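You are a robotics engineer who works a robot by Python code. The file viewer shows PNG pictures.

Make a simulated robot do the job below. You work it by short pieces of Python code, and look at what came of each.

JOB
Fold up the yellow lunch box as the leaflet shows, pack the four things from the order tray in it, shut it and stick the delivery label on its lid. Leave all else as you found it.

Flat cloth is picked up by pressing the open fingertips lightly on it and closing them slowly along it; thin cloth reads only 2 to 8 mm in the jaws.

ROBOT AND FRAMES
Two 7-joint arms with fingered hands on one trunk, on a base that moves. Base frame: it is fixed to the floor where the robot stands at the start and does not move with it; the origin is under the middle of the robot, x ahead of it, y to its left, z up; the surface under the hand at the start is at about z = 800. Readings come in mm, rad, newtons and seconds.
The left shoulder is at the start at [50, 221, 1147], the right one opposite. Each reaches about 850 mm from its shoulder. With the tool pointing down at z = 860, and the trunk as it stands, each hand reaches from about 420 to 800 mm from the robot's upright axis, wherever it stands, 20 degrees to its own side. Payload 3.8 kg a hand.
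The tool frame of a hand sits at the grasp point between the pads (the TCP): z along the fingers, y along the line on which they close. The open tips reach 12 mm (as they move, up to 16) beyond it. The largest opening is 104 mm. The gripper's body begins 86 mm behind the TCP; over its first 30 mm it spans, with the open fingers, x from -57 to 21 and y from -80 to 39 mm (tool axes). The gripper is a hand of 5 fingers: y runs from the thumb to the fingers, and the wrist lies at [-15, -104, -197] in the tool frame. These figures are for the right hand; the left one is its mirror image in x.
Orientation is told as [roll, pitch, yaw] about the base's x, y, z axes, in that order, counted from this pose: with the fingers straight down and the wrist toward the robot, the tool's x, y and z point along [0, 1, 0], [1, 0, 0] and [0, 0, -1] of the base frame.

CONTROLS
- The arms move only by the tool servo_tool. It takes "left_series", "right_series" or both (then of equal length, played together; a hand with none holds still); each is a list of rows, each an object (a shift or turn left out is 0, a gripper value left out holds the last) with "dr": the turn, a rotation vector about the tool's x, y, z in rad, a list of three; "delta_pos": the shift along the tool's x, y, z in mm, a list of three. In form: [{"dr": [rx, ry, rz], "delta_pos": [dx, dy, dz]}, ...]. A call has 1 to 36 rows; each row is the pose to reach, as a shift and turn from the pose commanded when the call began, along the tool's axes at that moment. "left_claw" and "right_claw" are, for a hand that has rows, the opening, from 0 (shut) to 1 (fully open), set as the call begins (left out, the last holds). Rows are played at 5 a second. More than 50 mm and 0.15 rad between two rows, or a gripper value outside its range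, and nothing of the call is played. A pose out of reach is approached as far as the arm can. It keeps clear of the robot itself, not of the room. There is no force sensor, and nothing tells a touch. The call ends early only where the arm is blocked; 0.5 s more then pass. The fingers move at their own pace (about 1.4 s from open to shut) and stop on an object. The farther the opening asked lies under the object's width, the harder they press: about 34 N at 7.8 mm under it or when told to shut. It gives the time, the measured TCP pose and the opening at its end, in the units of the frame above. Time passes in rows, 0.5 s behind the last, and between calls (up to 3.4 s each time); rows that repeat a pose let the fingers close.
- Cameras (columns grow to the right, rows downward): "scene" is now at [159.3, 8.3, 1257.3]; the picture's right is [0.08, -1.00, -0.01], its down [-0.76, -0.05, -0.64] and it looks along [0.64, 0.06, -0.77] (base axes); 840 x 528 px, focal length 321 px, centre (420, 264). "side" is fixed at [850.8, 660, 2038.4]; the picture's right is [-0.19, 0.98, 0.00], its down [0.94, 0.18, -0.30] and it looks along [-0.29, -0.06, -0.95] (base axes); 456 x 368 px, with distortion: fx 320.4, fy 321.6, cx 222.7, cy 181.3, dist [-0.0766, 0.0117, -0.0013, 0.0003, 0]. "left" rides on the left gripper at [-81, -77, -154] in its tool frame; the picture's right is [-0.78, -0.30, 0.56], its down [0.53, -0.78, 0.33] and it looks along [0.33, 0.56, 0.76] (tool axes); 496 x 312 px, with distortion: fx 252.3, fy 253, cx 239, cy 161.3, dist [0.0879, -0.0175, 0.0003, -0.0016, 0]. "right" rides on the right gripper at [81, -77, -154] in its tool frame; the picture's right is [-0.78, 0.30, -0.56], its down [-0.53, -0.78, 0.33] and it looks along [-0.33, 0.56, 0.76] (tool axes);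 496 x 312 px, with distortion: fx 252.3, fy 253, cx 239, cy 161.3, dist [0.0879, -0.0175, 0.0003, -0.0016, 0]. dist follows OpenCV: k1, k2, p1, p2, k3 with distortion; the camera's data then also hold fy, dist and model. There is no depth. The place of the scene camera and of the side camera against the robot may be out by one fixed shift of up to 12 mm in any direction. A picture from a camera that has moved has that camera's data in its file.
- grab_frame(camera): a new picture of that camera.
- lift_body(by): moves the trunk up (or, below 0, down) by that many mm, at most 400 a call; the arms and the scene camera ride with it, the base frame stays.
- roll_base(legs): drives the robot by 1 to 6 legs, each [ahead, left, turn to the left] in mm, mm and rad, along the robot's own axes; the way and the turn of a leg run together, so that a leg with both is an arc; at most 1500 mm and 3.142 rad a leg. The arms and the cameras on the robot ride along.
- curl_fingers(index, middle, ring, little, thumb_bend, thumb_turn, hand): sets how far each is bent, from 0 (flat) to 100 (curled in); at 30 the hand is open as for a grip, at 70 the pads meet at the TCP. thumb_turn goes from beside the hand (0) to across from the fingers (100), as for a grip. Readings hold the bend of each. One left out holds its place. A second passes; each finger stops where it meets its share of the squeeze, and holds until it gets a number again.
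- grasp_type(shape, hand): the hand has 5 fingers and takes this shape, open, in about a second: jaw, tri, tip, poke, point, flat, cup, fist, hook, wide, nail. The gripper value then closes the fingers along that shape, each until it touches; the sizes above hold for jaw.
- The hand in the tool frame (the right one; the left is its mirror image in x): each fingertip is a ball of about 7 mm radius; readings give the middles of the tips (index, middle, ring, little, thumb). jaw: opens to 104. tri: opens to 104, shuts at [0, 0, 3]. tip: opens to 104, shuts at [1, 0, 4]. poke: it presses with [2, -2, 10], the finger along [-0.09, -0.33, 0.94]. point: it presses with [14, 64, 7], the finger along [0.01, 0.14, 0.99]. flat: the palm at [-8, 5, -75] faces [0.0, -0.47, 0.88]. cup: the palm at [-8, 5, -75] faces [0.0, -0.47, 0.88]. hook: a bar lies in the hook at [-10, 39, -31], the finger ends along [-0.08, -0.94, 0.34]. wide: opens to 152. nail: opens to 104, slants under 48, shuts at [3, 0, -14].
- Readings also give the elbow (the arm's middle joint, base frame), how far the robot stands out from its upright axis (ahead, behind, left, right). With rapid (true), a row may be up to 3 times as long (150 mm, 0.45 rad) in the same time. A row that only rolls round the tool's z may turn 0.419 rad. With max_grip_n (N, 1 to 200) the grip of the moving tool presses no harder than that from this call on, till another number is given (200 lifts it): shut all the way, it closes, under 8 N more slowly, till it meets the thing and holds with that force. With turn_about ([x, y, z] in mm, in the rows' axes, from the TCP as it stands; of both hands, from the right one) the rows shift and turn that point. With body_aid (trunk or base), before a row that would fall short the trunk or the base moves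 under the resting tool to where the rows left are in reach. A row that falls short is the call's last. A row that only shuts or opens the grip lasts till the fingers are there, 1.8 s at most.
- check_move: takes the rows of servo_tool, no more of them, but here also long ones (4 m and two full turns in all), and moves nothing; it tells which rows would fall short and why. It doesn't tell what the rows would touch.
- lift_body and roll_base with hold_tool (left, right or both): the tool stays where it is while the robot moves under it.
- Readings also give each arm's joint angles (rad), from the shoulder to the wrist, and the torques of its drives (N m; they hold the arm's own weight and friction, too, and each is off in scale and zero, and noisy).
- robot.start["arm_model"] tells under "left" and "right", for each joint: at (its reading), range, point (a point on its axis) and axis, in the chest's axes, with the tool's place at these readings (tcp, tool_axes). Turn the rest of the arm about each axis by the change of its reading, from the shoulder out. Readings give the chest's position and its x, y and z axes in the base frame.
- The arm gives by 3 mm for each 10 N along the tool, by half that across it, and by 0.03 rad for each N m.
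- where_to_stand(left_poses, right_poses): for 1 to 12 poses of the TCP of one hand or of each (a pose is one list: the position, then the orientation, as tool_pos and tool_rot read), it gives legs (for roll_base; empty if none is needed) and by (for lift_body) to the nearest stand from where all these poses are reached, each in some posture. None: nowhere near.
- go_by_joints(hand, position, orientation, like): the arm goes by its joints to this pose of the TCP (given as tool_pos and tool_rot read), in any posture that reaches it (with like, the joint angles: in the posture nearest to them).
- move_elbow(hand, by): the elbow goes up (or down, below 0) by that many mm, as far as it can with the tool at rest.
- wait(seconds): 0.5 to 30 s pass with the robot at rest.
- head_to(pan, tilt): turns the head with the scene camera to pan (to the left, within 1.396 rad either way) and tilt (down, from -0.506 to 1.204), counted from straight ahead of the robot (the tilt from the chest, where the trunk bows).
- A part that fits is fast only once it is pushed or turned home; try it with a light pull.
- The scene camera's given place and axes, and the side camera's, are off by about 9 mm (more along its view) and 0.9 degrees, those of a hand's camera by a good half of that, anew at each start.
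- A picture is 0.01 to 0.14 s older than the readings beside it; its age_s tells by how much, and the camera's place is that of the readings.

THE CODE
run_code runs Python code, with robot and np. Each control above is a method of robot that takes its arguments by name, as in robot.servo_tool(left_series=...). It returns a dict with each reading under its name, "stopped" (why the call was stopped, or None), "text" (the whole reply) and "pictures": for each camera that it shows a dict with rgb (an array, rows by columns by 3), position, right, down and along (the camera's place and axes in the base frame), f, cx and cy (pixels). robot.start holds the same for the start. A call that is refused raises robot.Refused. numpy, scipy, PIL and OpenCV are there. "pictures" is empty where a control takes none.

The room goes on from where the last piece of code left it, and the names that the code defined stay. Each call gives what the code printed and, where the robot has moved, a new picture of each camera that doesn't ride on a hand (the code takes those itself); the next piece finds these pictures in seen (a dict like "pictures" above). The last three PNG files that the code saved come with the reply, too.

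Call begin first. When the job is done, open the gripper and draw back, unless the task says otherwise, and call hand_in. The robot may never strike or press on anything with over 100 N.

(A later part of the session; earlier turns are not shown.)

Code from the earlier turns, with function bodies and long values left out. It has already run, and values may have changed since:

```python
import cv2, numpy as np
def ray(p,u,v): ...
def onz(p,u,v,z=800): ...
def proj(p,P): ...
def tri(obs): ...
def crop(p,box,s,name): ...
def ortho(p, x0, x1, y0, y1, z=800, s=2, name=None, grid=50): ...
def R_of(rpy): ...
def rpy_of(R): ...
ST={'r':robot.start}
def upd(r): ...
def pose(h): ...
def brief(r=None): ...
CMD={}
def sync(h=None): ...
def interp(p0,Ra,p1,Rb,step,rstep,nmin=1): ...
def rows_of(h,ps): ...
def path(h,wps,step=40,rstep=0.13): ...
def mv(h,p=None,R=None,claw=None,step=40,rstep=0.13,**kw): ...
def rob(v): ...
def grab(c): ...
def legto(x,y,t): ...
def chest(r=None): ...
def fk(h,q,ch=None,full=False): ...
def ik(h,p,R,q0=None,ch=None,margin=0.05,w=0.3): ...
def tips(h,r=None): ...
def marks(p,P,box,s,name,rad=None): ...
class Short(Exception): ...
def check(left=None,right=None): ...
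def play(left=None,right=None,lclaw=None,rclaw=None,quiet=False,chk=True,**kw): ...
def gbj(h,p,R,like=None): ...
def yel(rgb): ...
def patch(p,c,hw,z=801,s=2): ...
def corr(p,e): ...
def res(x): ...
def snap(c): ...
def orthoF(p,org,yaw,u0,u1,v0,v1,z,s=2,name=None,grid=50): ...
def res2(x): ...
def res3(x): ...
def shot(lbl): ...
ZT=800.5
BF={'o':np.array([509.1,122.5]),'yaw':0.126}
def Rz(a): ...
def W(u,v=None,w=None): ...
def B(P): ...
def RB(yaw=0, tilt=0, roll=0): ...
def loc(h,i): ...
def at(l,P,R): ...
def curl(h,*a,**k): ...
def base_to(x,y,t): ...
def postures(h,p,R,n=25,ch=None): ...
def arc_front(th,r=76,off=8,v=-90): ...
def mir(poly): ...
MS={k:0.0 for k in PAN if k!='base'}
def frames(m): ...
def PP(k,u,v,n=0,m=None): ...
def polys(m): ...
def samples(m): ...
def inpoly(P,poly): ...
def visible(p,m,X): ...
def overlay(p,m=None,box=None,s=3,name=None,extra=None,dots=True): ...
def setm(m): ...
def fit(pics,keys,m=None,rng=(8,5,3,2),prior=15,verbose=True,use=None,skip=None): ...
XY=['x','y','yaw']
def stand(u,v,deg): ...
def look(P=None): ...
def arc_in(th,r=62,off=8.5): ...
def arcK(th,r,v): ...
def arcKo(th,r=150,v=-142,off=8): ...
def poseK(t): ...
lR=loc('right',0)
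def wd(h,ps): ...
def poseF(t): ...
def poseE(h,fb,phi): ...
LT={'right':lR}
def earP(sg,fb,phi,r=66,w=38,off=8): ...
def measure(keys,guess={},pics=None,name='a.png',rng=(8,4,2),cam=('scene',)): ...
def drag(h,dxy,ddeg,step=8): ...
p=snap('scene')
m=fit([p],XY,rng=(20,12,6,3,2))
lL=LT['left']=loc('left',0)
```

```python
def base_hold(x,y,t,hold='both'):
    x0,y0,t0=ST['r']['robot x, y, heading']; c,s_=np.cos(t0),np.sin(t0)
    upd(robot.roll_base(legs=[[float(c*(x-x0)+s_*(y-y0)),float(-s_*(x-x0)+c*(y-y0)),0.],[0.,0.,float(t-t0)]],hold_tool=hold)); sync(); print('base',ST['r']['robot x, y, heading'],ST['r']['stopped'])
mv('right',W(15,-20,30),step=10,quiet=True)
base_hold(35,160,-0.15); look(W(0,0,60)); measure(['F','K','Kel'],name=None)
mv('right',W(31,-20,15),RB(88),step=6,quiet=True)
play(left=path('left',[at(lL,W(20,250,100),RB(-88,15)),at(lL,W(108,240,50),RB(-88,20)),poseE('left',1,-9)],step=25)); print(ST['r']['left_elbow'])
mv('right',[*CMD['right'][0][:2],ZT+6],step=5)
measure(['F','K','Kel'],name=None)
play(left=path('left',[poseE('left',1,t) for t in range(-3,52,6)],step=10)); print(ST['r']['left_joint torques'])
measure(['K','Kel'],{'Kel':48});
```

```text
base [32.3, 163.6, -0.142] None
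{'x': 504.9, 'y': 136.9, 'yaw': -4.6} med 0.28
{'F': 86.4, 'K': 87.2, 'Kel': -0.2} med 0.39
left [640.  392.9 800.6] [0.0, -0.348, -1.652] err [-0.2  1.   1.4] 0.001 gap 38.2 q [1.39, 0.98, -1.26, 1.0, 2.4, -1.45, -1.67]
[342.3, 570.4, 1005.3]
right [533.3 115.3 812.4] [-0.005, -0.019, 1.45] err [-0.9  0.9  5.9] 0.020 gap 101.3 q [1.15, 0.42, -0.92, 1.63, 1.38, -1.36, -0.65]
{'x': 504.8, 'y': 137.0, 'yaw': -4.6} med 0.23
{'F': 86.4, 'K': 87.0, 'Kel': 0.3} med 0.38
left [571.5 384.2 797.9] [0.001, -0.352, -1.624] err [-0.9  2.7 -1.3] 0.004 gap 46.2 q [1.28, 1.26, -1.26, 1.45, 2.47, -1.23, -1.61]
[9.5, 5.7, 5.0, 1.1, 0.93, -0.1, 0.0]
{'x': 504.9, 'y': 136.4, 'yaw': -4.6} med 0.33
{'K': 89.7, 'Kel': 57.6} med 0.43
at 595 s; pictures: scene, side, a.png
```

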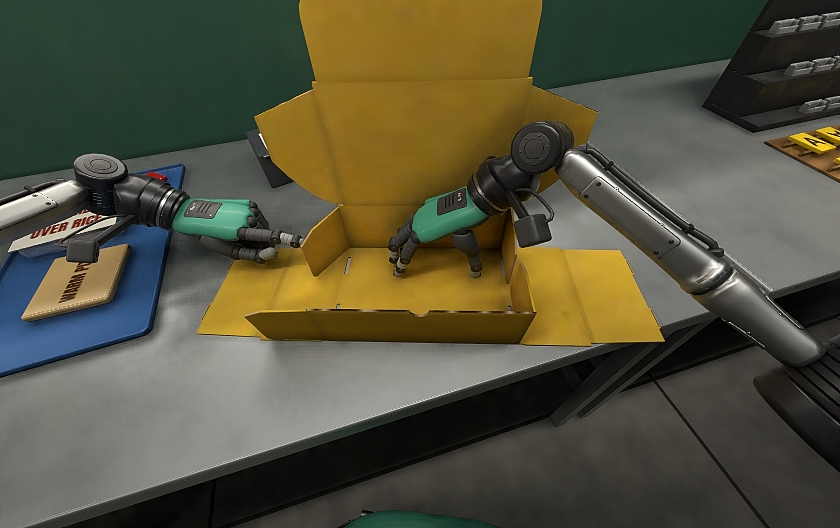

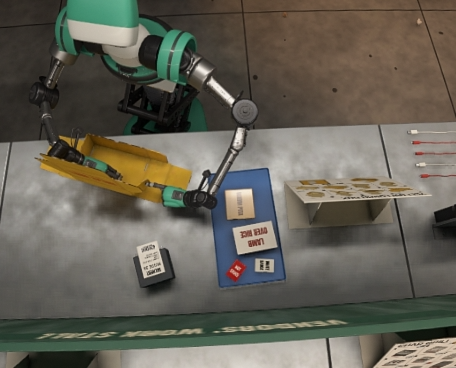

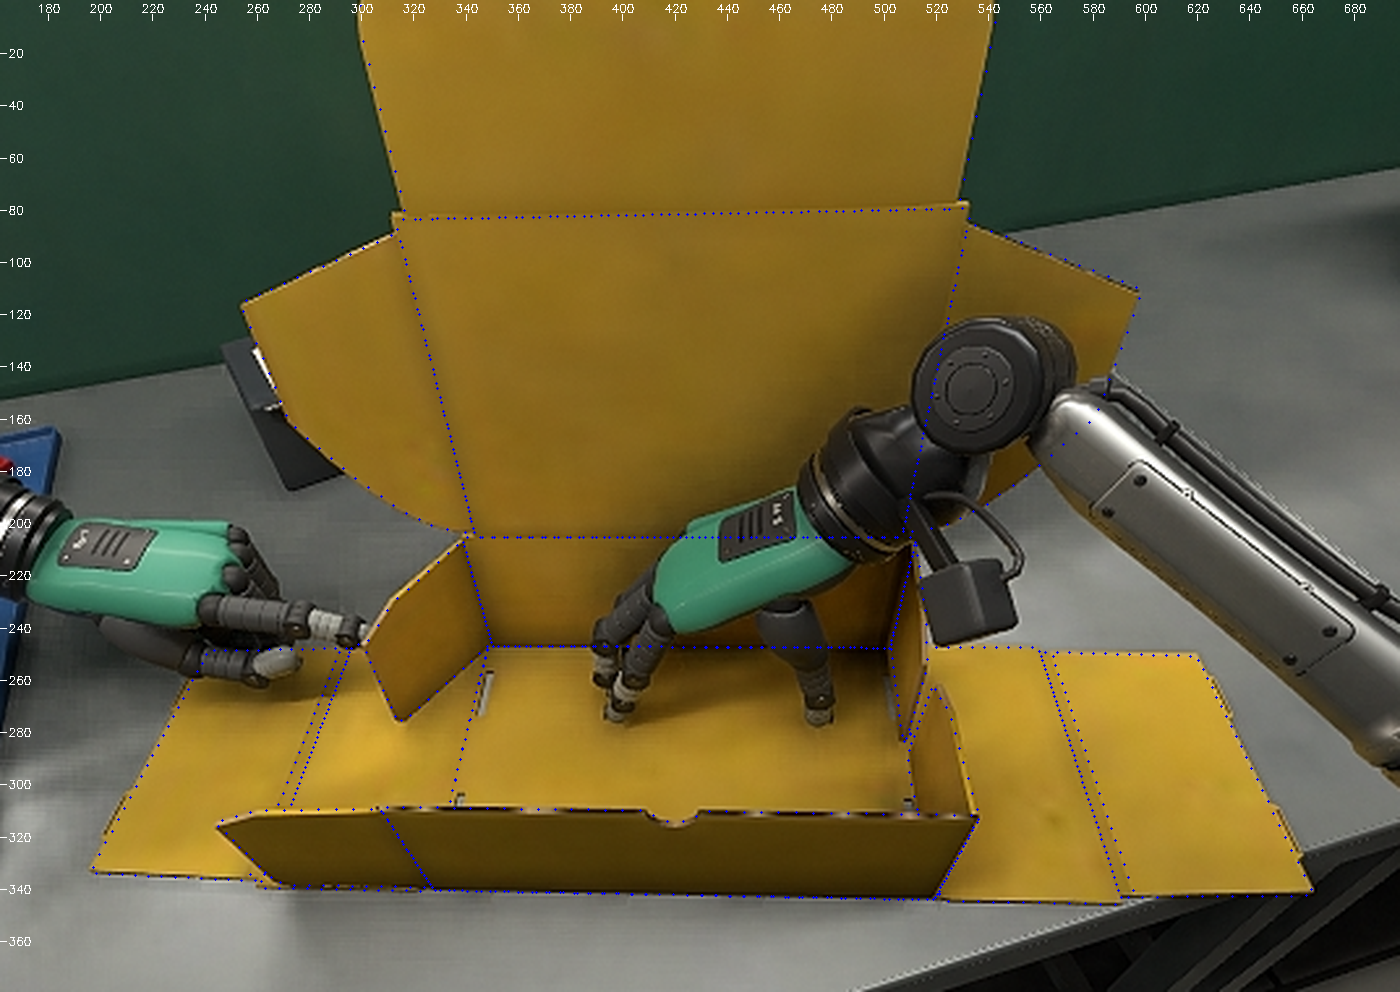

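```python
print(loc('left',0),lL); lL=LT['left']=loc('left',0)
play(left=path('left',[poseE('left',1,t) for t in list(range(60,121,6))],step=10))
measure(['K','Kel'],{'Kel':121})
d=125.5-MS['Kel']
if d>1.5:
    play(left=path('left',[poseE('left',1,120+d)],step=5)); measure(['K','Kel'],{'Kel':125})
play(left=path('left',[poseE('left',1,t) for t in range(116,69,-8)],step=12))
measure(['K','Kel'],{'Kel':90},name='b.png',rng=(12,6,3,2));
```

```text
[-11.4  96.1 -25.9] [ -9.3  84.1 -11.2]
left [529.7 314.1 781.8] [0.003, -0.355, -1.361] err [-1.2 -2.   0.5] 0.007 gap 29.0 q [1.16, 1.42, -1.28, 1.89, 2.4, -0.7, -1.36]
{'x': 505.0, 'y': 136.2, 'yaw': -4.6} med 0.36
{'K': 88.6, 'Kel': -49.5} med 0.42
left [656.2 351.6 780.5] [-0.003, -0.352, -1.337] err [-1.4 -0.6 -0.8] 0.004 gap 29.7 q [1.3, 1.08, -1.27, 1.27, 2.41, -1.0, -1.44]
{'x': 504.9, 'y': 137.0, 'yaw': -4.6} med 0.21
{'K': 88.2, 'Kel': 119.9} med 0.4
left [550.  366.3 782. ] [0.004, -0.357, -1.547] err [-0.4  0.3  0.7] 0.009 gap 29.7 q [1.19, 1.34, -1.26, 1.61, 2.49, -1.06, -1.59]
{'x': 504.8, 'y': 136.6, 'yaw': -4.6} med 0.4
{'K': 88.5, 'Kel': 74.1} med 0.43
at 613 s; pictures: scene, side, a.png, b.png
```

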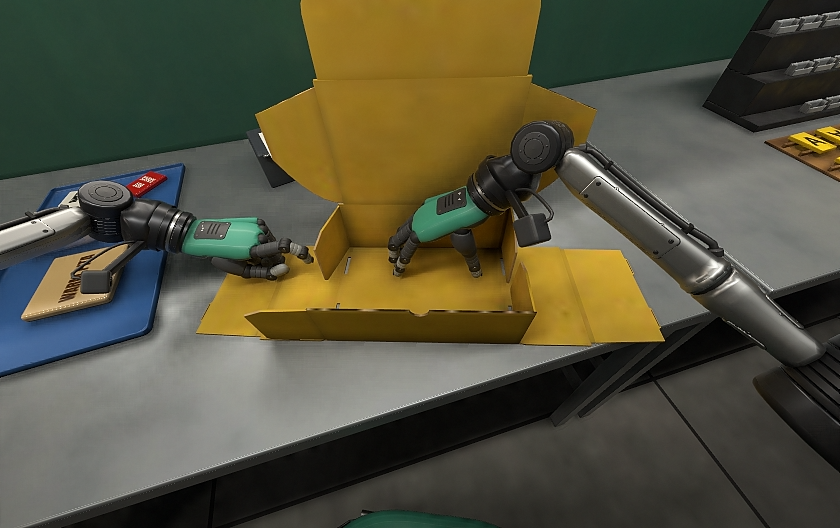

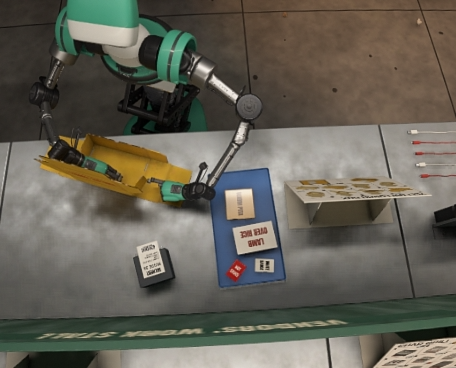

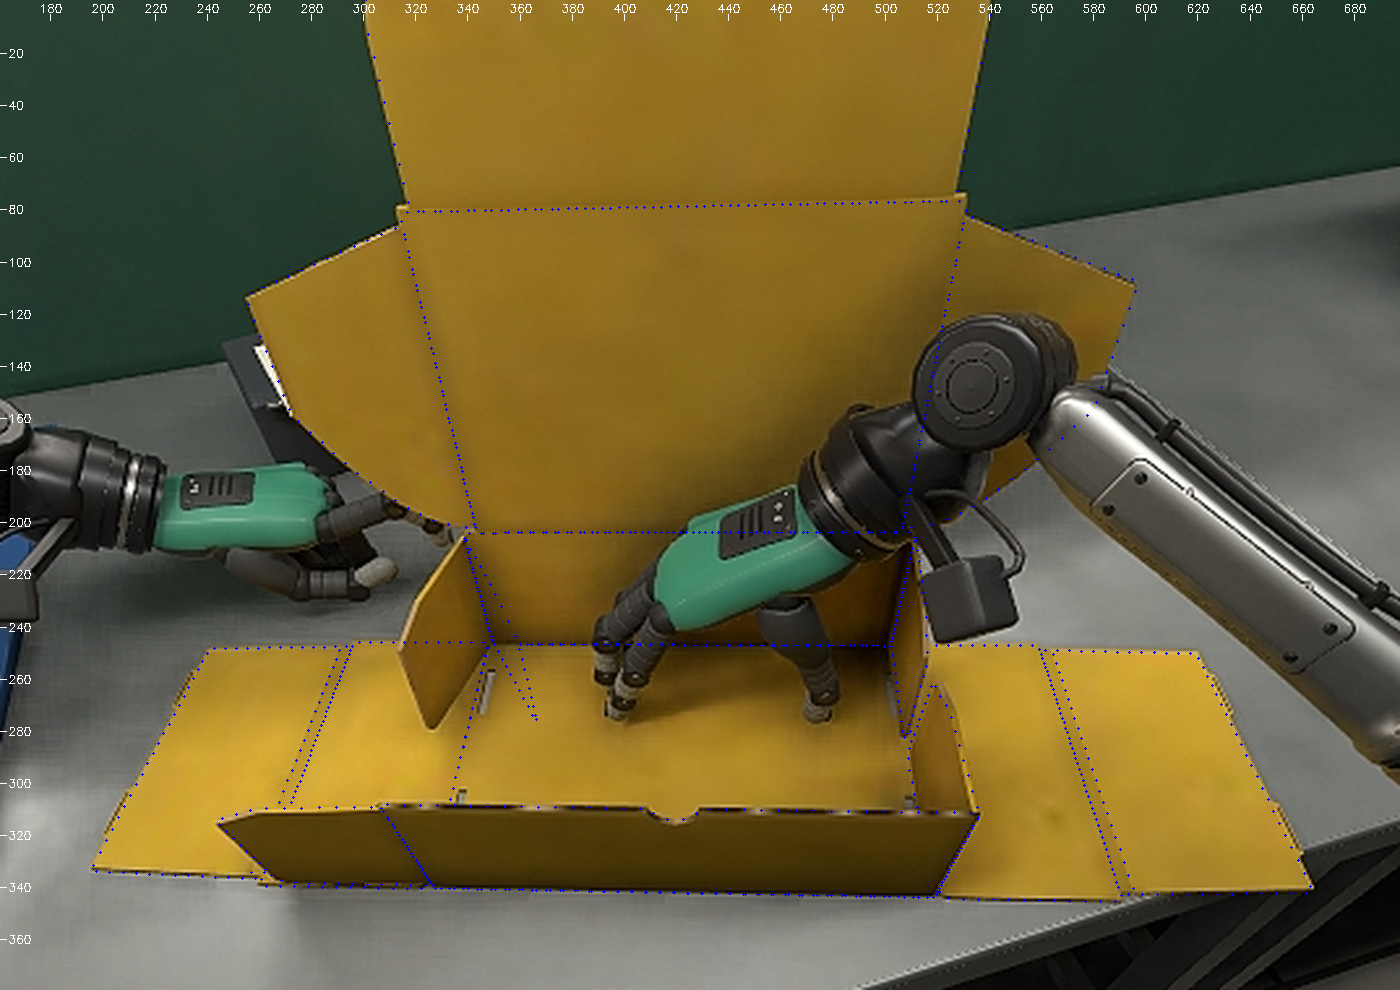

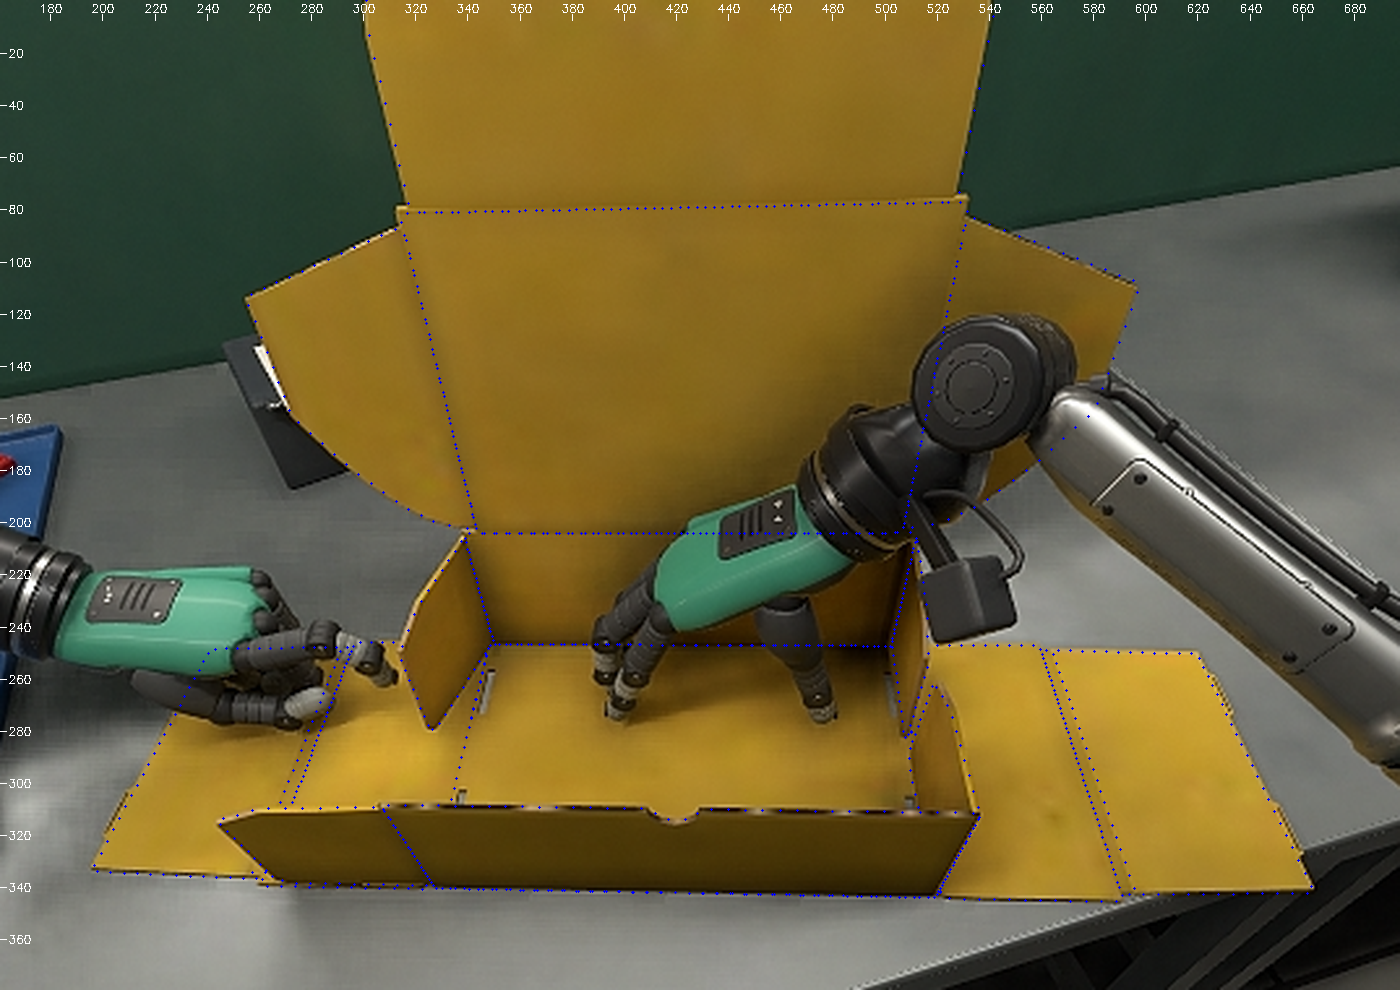

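```python
print(ST['r']['left_bend'],ST['r']['left_fingertips'])
mv('left',CMD['left'][0]+Rz(BF['yaw'])@np.array([0,25,15.]),step=15,quiet=True)
for i in range(3):
    curl('left',index=12); upd(robot.wait(seconds=2)); print(ST['r']['left_bend'],ST['r']['left_fingertips'][0])
```

```text
[12.0, 100.0, 100.0, 100.0, 100.0, 93.0] [[-10.6, 80.3, -34.1], [8.5, -7.1, -58.1], [25.0, -8.9, -63.0], [35.6, -10.7, -67.1], [-11.0, 36.1, -34.3]]
left [13.0, 100.0, 100.0, 100.0, 100.0, 93.0] [[-9.1, 80.3, -8.5], [8.5, -7.1, -58.1], [25.0, -8.9, -63.0], [35.6, -10.7, -67.1], [-11.0, 36.1, -34.3]]
[13.0, 100.0, 100.0, 100.0, 100.0, 93.0] [-9.1, 80.3, -8.5]
left [13.0, 100.0, 100.0, 100.0, 100.0, 93.0] [[-9.1, 80.3, -8.5], [8.5, -7.1, -58.1], [25.0, -8.9, -63.0], [35.6, -10.7, -67.1], [-11.0, 36.1, -34.3]]
[13.0, 100.0, 100.0, 100.0, 100.0, 93.0] [-8.4, 81.0, -9.4]
left [12.0, 100.0, 100.0, 100.0, 100.0, 93.0] [[-8.8, 81.1, -10.2], [8.5, -7.1, -58.1], [25.0, -8.9, -63.0], [35.6, -10.7, -67.1], [-11.0, 36.1, -34.3]]
[12.0, 100.0, 100.0, 100.0, 100.0, 93.0] [-9.7, 81.5, -9.8]
at 628 s; pictures: scene, side
```

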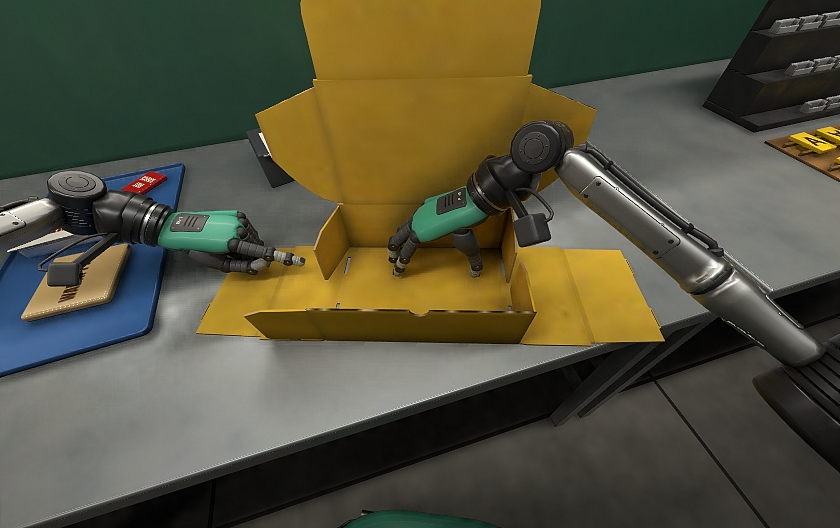

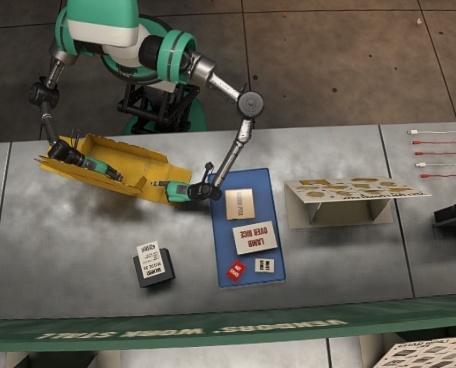

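```python
lL=LT['left']=loc('left',0)
play(left=path('left',[poseE('left',1,t) for t in list(range(62,123,6))],step=10)); print(loc('left',0),B(tips('left')[0]))
p=snap('scene'); m=fit([p],['Kel'],dict(MS,Kel=121),use=['Kel'],prior=3); overlay(p,m,name='a.png',extra=tips('left'));
```

```text
left [529.3 305.8 801.6] [0.006, -0.349, -1.353] err [-2.5  0.2  0.2] 0.006 gap 42.9 q [1.22, 1.43, -1.3, 1.94, 2.35, -0.69, -1.26]
[-10.2  92.9 -20.2] [24.6 90.8 51.8]
{'Kel': 128.0} med 0.48
at 634 s; pictures: scene, side, a.png
```

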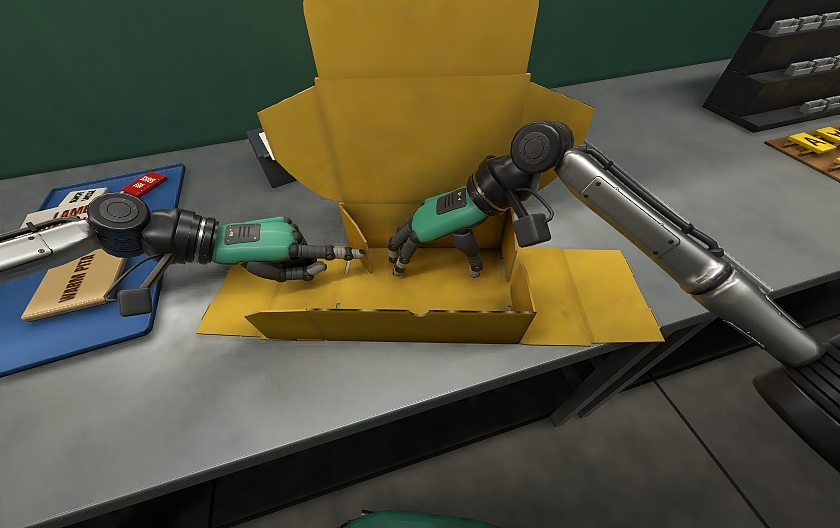

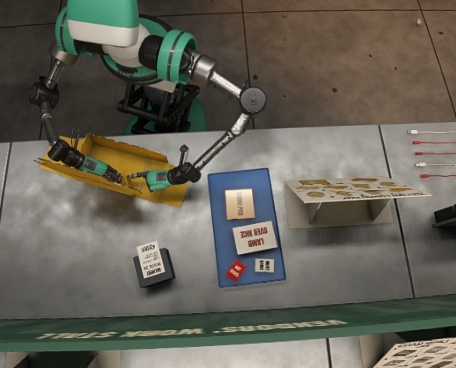

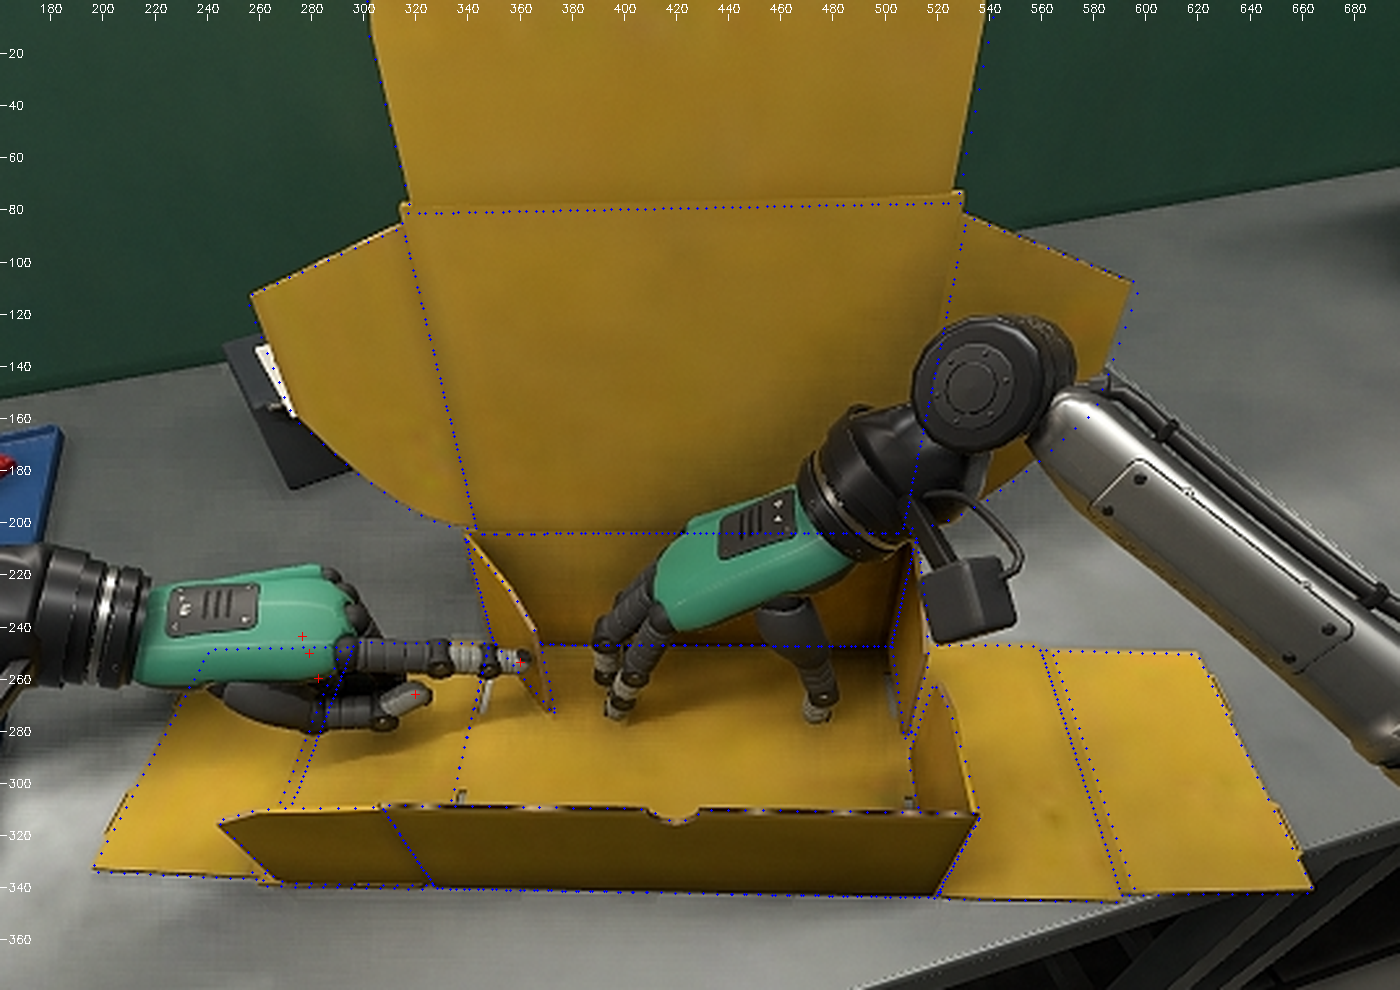

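```python
play(left=path('left',[poseE('left',1,t) for t in range(114,64,-8)]+[at(lL,W(10,240,55),RB(-85,20))],step=12))
mv('right',CMD['right'][0]+[0,0,12],step=6,quiet=True)
mv('right',W(-45,-20,17),step=15,quiet=True); mv('right',W(-60,-20,15),step=5,quiet=True)
p=snap('scene'); m=fit([p],['Kel'],dict(MS,Kel=92),use=['Kel'],prior=3); setm(m); measure(['K','F'],pics=[p],name=None)
print(loc('left',0))
curl('left',index=15); lL=LT['left']=loc('left',0)
play(left=path('left',[at(lL,W(-105,235,45),RB(-72,20)),poseE('left',-1,-9)],step=20)); print(ST['r']['left_elbow'])
measure(['K','F']);
```

```text
left [541.4 451.  818.7] [0.001, -0.347, -1.567] err [-1.8  2.7  0.3] 0.004 gap 43.7 q [1.19, 1.45, -1.18, 1.5, 2.54, -1.29, -1.67]
{'Kel': 91.6} med 0.32
{'x': 505.1, 'y': 137.9, 'yaw': -4.6} med 0.37
{'K': 87.0, 'F': 85.5} med 0.4
[ -9.6  94.4 -22.4]
left [15.0, 100.0, 100.0, 100.0, 100.0, 93.0] [[-9.3, 79.3, -7.9], [8.5, -7.1, -58.1], [25.0, -8.9, -63.0], [35.6, -10.7, -67.1], [-11.0, 36.1, -34.3]]
left [392.9 405.5 804. ] [0.0, -0.346, -1.163] err [-1.5  0.1  0. ] 0.003 gap 35.4 q [1.42, 2.1, -1.72, 2.33, 2.61, -0.65, -1.64]
[63.8, 650.9, 1115.6]
{'x': 505.1, 'y': 138.3, 'yaw': -4.6} med 0.28
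{'K': 86.9, 'F': 85.2} med 0.34
at 650 s; pictures: scene, side, a.png
```

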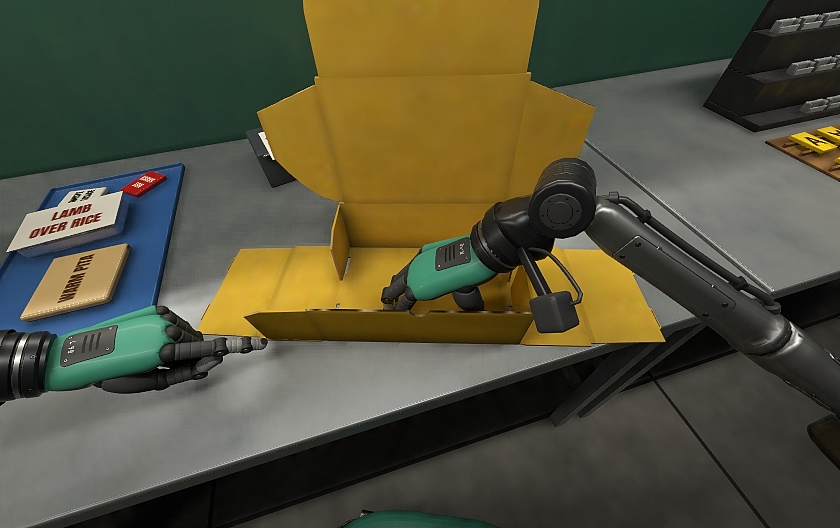

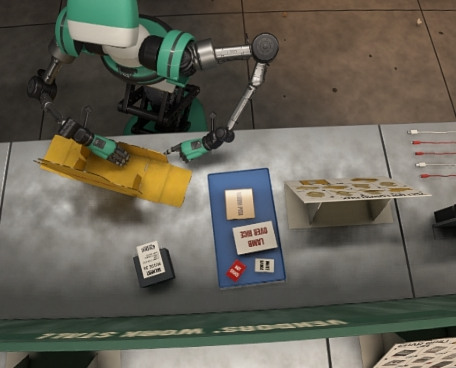

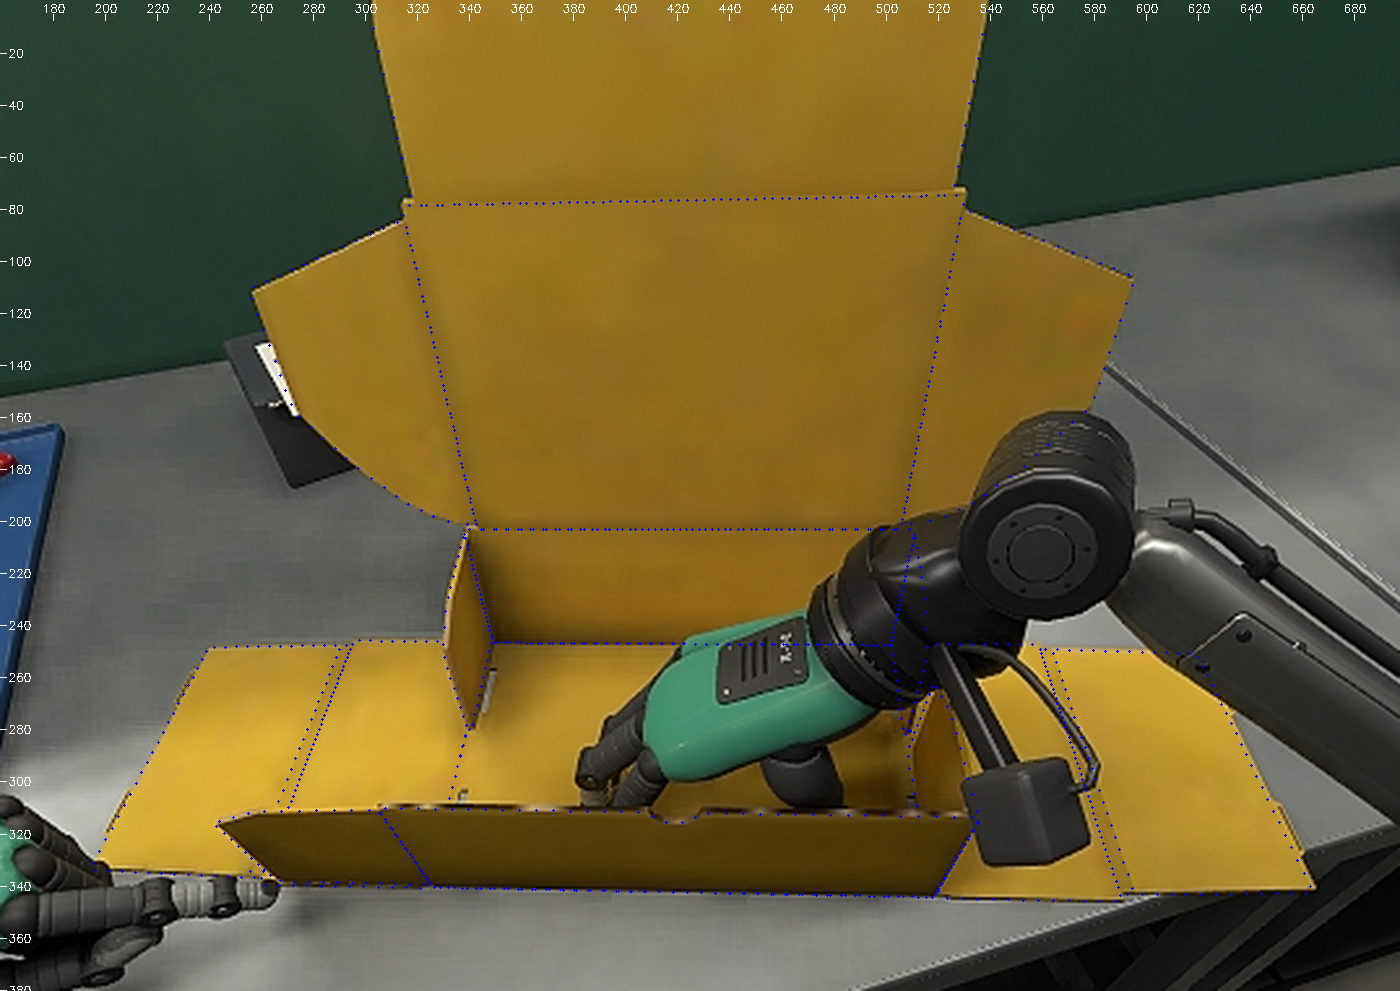

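```python
mv('right',[*CMD['right'][0][:2],ZT+6],step=5)
play(left=path('left',[poseE('left',-1,t) for t in range(-3,46,6)],step=10)); print(loc('left',0),ST['r']['left_joint torques'])
p=snap('scene'); m=fit([p],['Fel'],dict(MS,Fel=45),use=['Fel'],prior=3); overlay(p,m,name='b.png',extra=tips('left'))
assert 35<m['Fel']<60
play(left=path('left',[poseE('left',-1,t) for t in range(50,117,6)],step=10)); print(loc('left',0),B(tips('left')[0]))
p=snap('scene'); m=fit([p],['Fel'],dict(MS,Fel=120),use=['Fel'],prior=3); overlay(p,m,name='a.png',extra=tips('left'));
```

```text
right [444.2 122.4 813.3] [-0.005, -0.019, 1.454] err [0.8 1.  6.8] 0.020 gap 95.7 q [1.02, 0.56, -0.93, 2.01, 1.31, -1.35, -0.45]
left [460.8 393.2 804. ] [0.007, -0.348, -1.294] err [-1.   1.7  0. ] 0.007 gap 39.4 q [1.43, 1.8, -1.62, 2.09, 2.58, -0.75, -1.56]
[-11.7  86.9 -14.3] [4.11, 4.65, 4.5, 0.84, 0.8, 0.02, -0.02]
{'Fel': 49.0} med 0.57
left [491.3 315.1 804.3] [0.003, -0.352, -1.535] err [-3.5 -1.3  0.3] 0.004 gap 44.2 q [1.44, 1.48, -1.54, 1.96, 2.47, -0.84, -1.45]
[ -9.8  95.3 -29.8] [-28.6  95.3  64.6]
{'Fel': 127.6} med 0.49
at 660 s; pictures: scene, side, b.png, a.png
```

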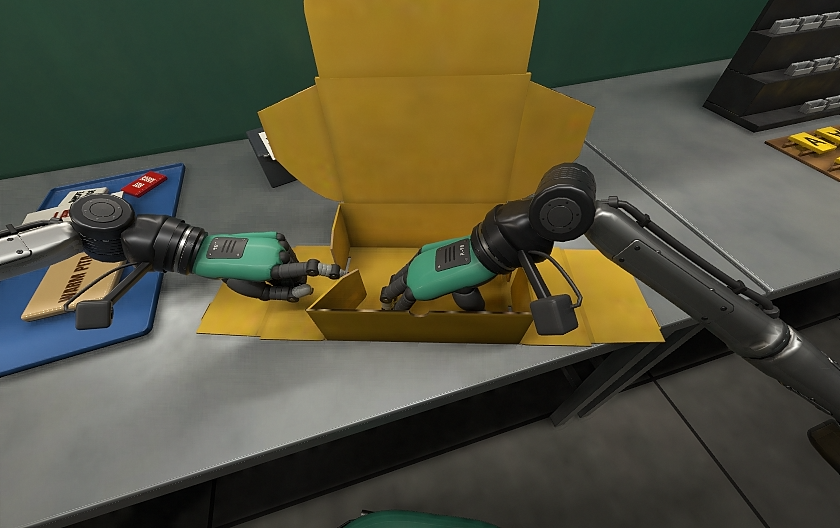

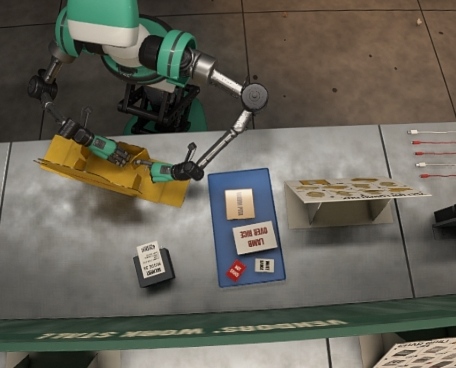

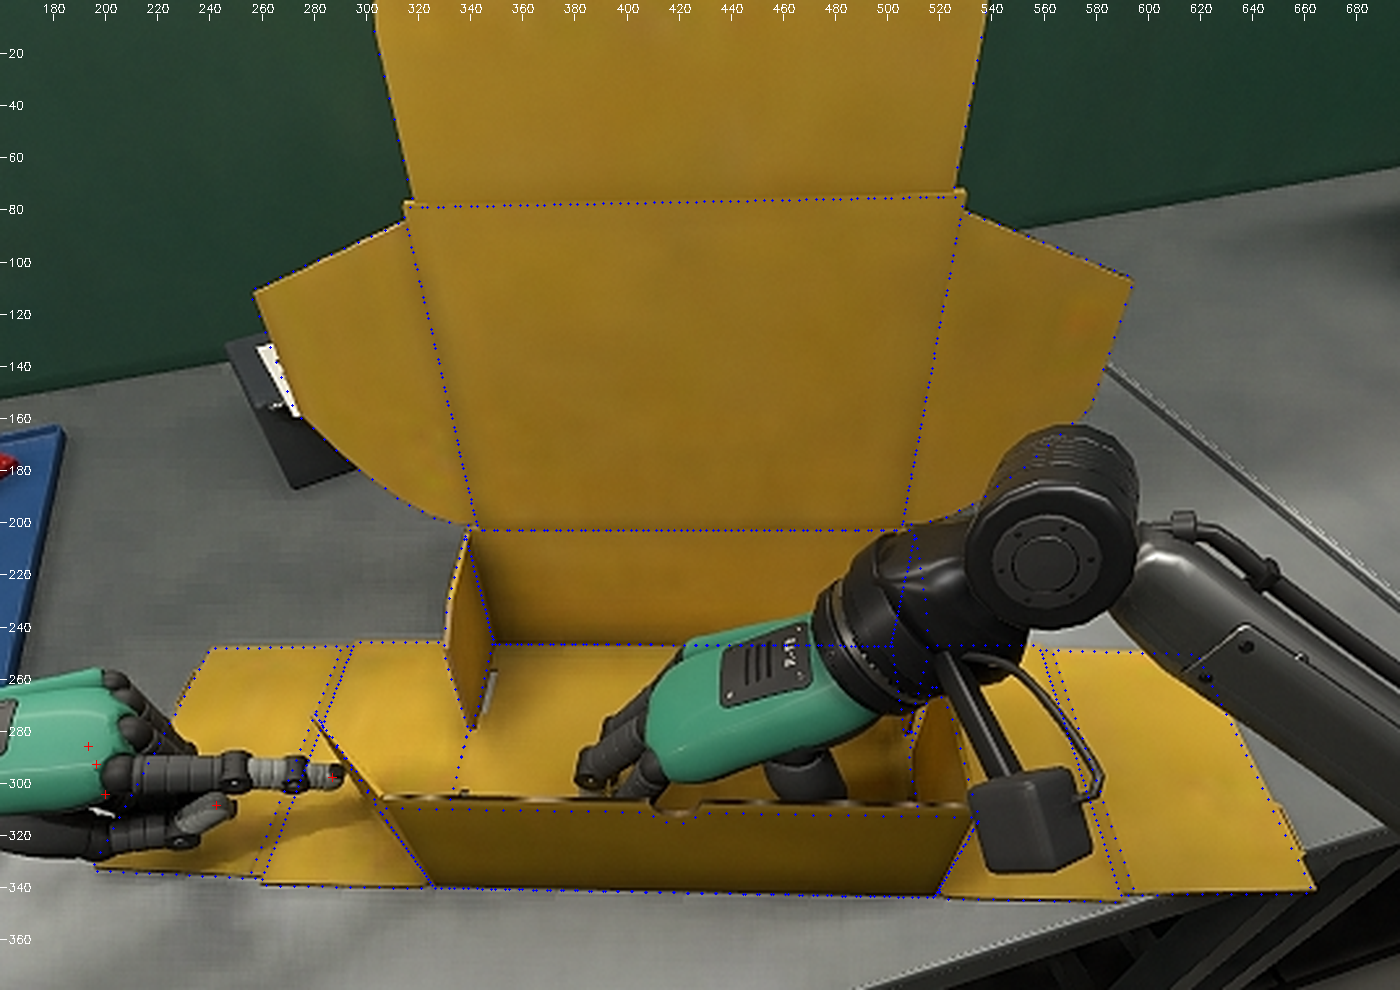

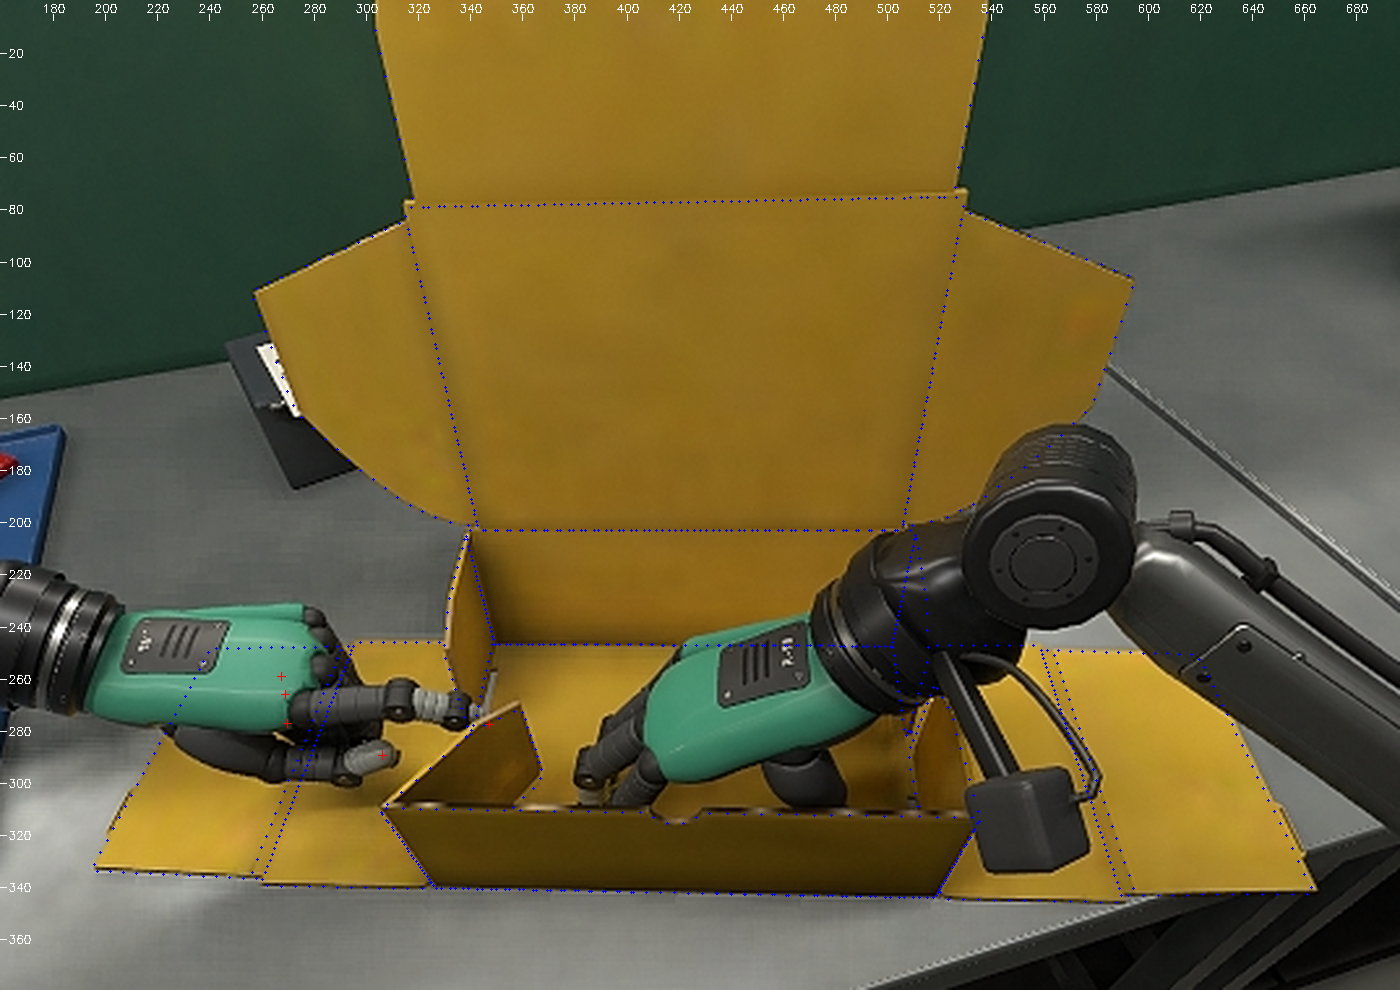

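```python
play(left=path('left',[poseE('left',-1,t) for t in range(108,60,-8)]+[at(lL,W(-30,220,70),RB(-75,15)),at(lL,W(-30,230,170),RB(-75,5))],step=15))
mv('right',CMD['right'][0]+[0,0,12],step=6,quiet=True); mv('right',W(-40,-20,25),step=10,quiet=True)
play(right=path('right',[W(-35,-20,130),W(-35,-200,150)]))
p=snap('scene'); m=fit([p],['Fel'],dict(MS,Fel=92),use=['Fel'],prior=3); setm(m); measure(['K','F','Fel','Fer','Kel','Ker','D'],pics=[p],rng=(4,3,2));
```

```text
left [487.2 447.6 953.7] [-0.002, -0.092, -1.384] err [-1.7 -1.1 -2. ] 0.008 gap 26.0 q [1.55, 1.72, -1.15, 1.94, 2.3, -1.33, -1.04]
right [451.  -58.7 947.9] [0.002, 0.0, 1.453] err [-3.  -0.5 -2.6] 0.003 gap 101.9 q [1.11, 0.87, -0.51, 1.96, 1.77, -1.68, -0.65]
{'Fel': 88.5} med 0.0
{'x': 505.1, 'y': 138.1, 'yaw': -4.7} med 0.38
{'K': 87.4, 'F': 85.4, 'Fel': 88.3, 'Fer': 92.1, 'Kel': 92.3, 'Ker': 91.6, 'D': -3.3} med 0.37
at 672 s; pictures: scene, side, a.png
```

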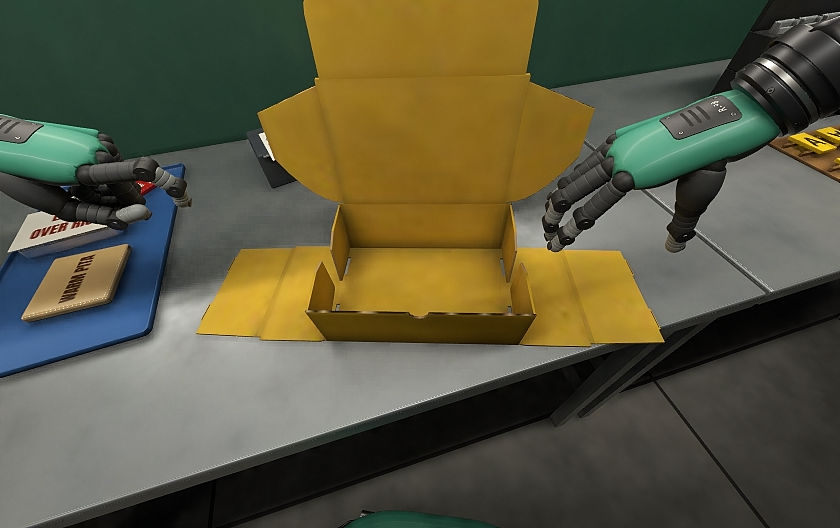

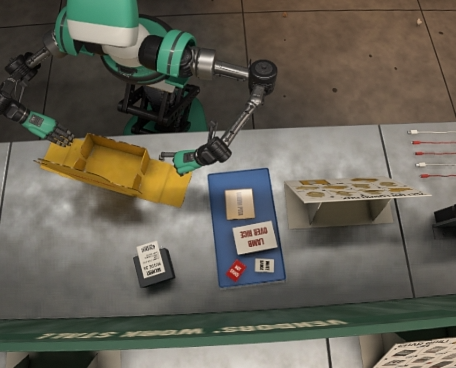

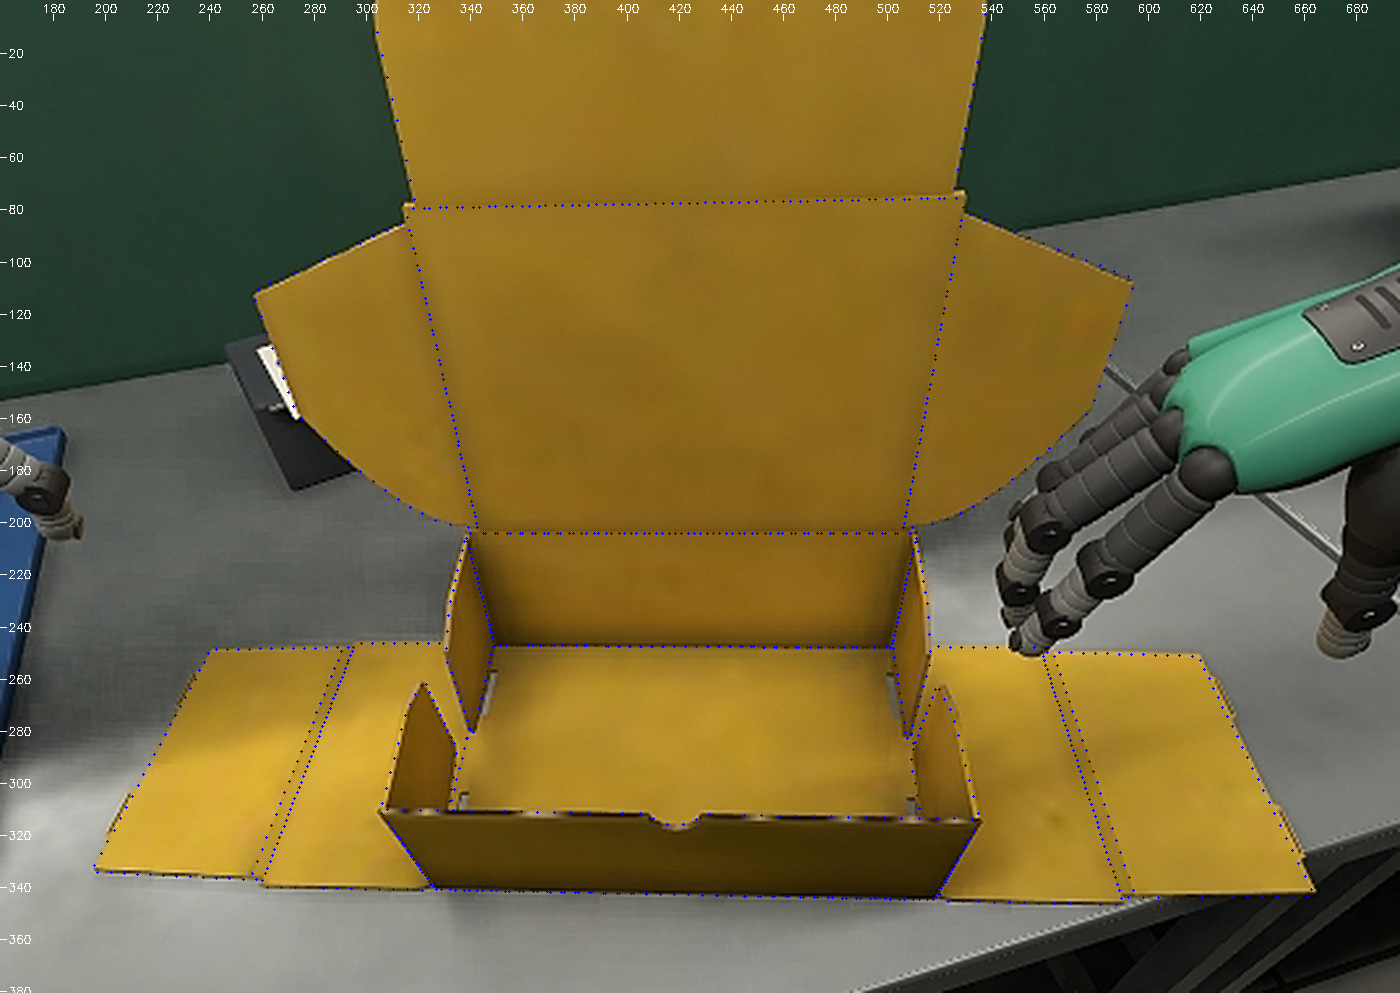

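```python
upd(robot.grasp_type(shape='jaw',hand='left'))
curl('right',10,100,100,100,100,100); lR=loc('right',0)
play(left=path('left',[(W(-15,50,140),RB(-88)),W(-15,50,30)]),right=path('right',[at(lR,W(-60,-300,150),RB(80,10))]),lclaw=0.8)
look(W(-40,-180,0)); p=snap('scene'); m=fit([p],XY); setm(m)
orthoF(p,BF['o'],BF['yaw'],-160,20,-380,-120,801,s=5,name='a.png',grid=20);
print(B(tips('left')))
```

```text
right [10.0, 100.0, 100.0, 100.0, 100.0, 93.0] [[8.9, 83.0, -12.3], [-10.2, -6.9, -57.8], [-25.6, -8.8, -63.1], [-35.5, -9.0, -67.1], [12.0, 36.2, -34.3]]
left [491.7 193.5 828.7] [0.001, -0.002, -1.621] err [-2.6  4.3 -1.8] 0.004 gap 83.3 q [1.49, 1.02, -1.35, 2.01, 1.75, -1.04, -0.6]
right [ 411.  -235.2  924.6] [0.002, -0.178, 1.313] err [ 1.8 -0.   0.6] 0.004 gap 37.9 q [0.35, 1.36, 0.11, 1.78, 2.19, -1.54, -1.17]
{'x': 503.9, 'y': 138.8, 'yaw': -4.7} med 0.39
[[-21.4   4.1  24.2]
 [ -3.8   5.6  24.4]
 [ 12.3   3.9  28. ]
 [ 28.2   4.9  43.1]
 [-18.7 103.1  25.2]]
at 684 s; pictures: scene, side, a.png
```

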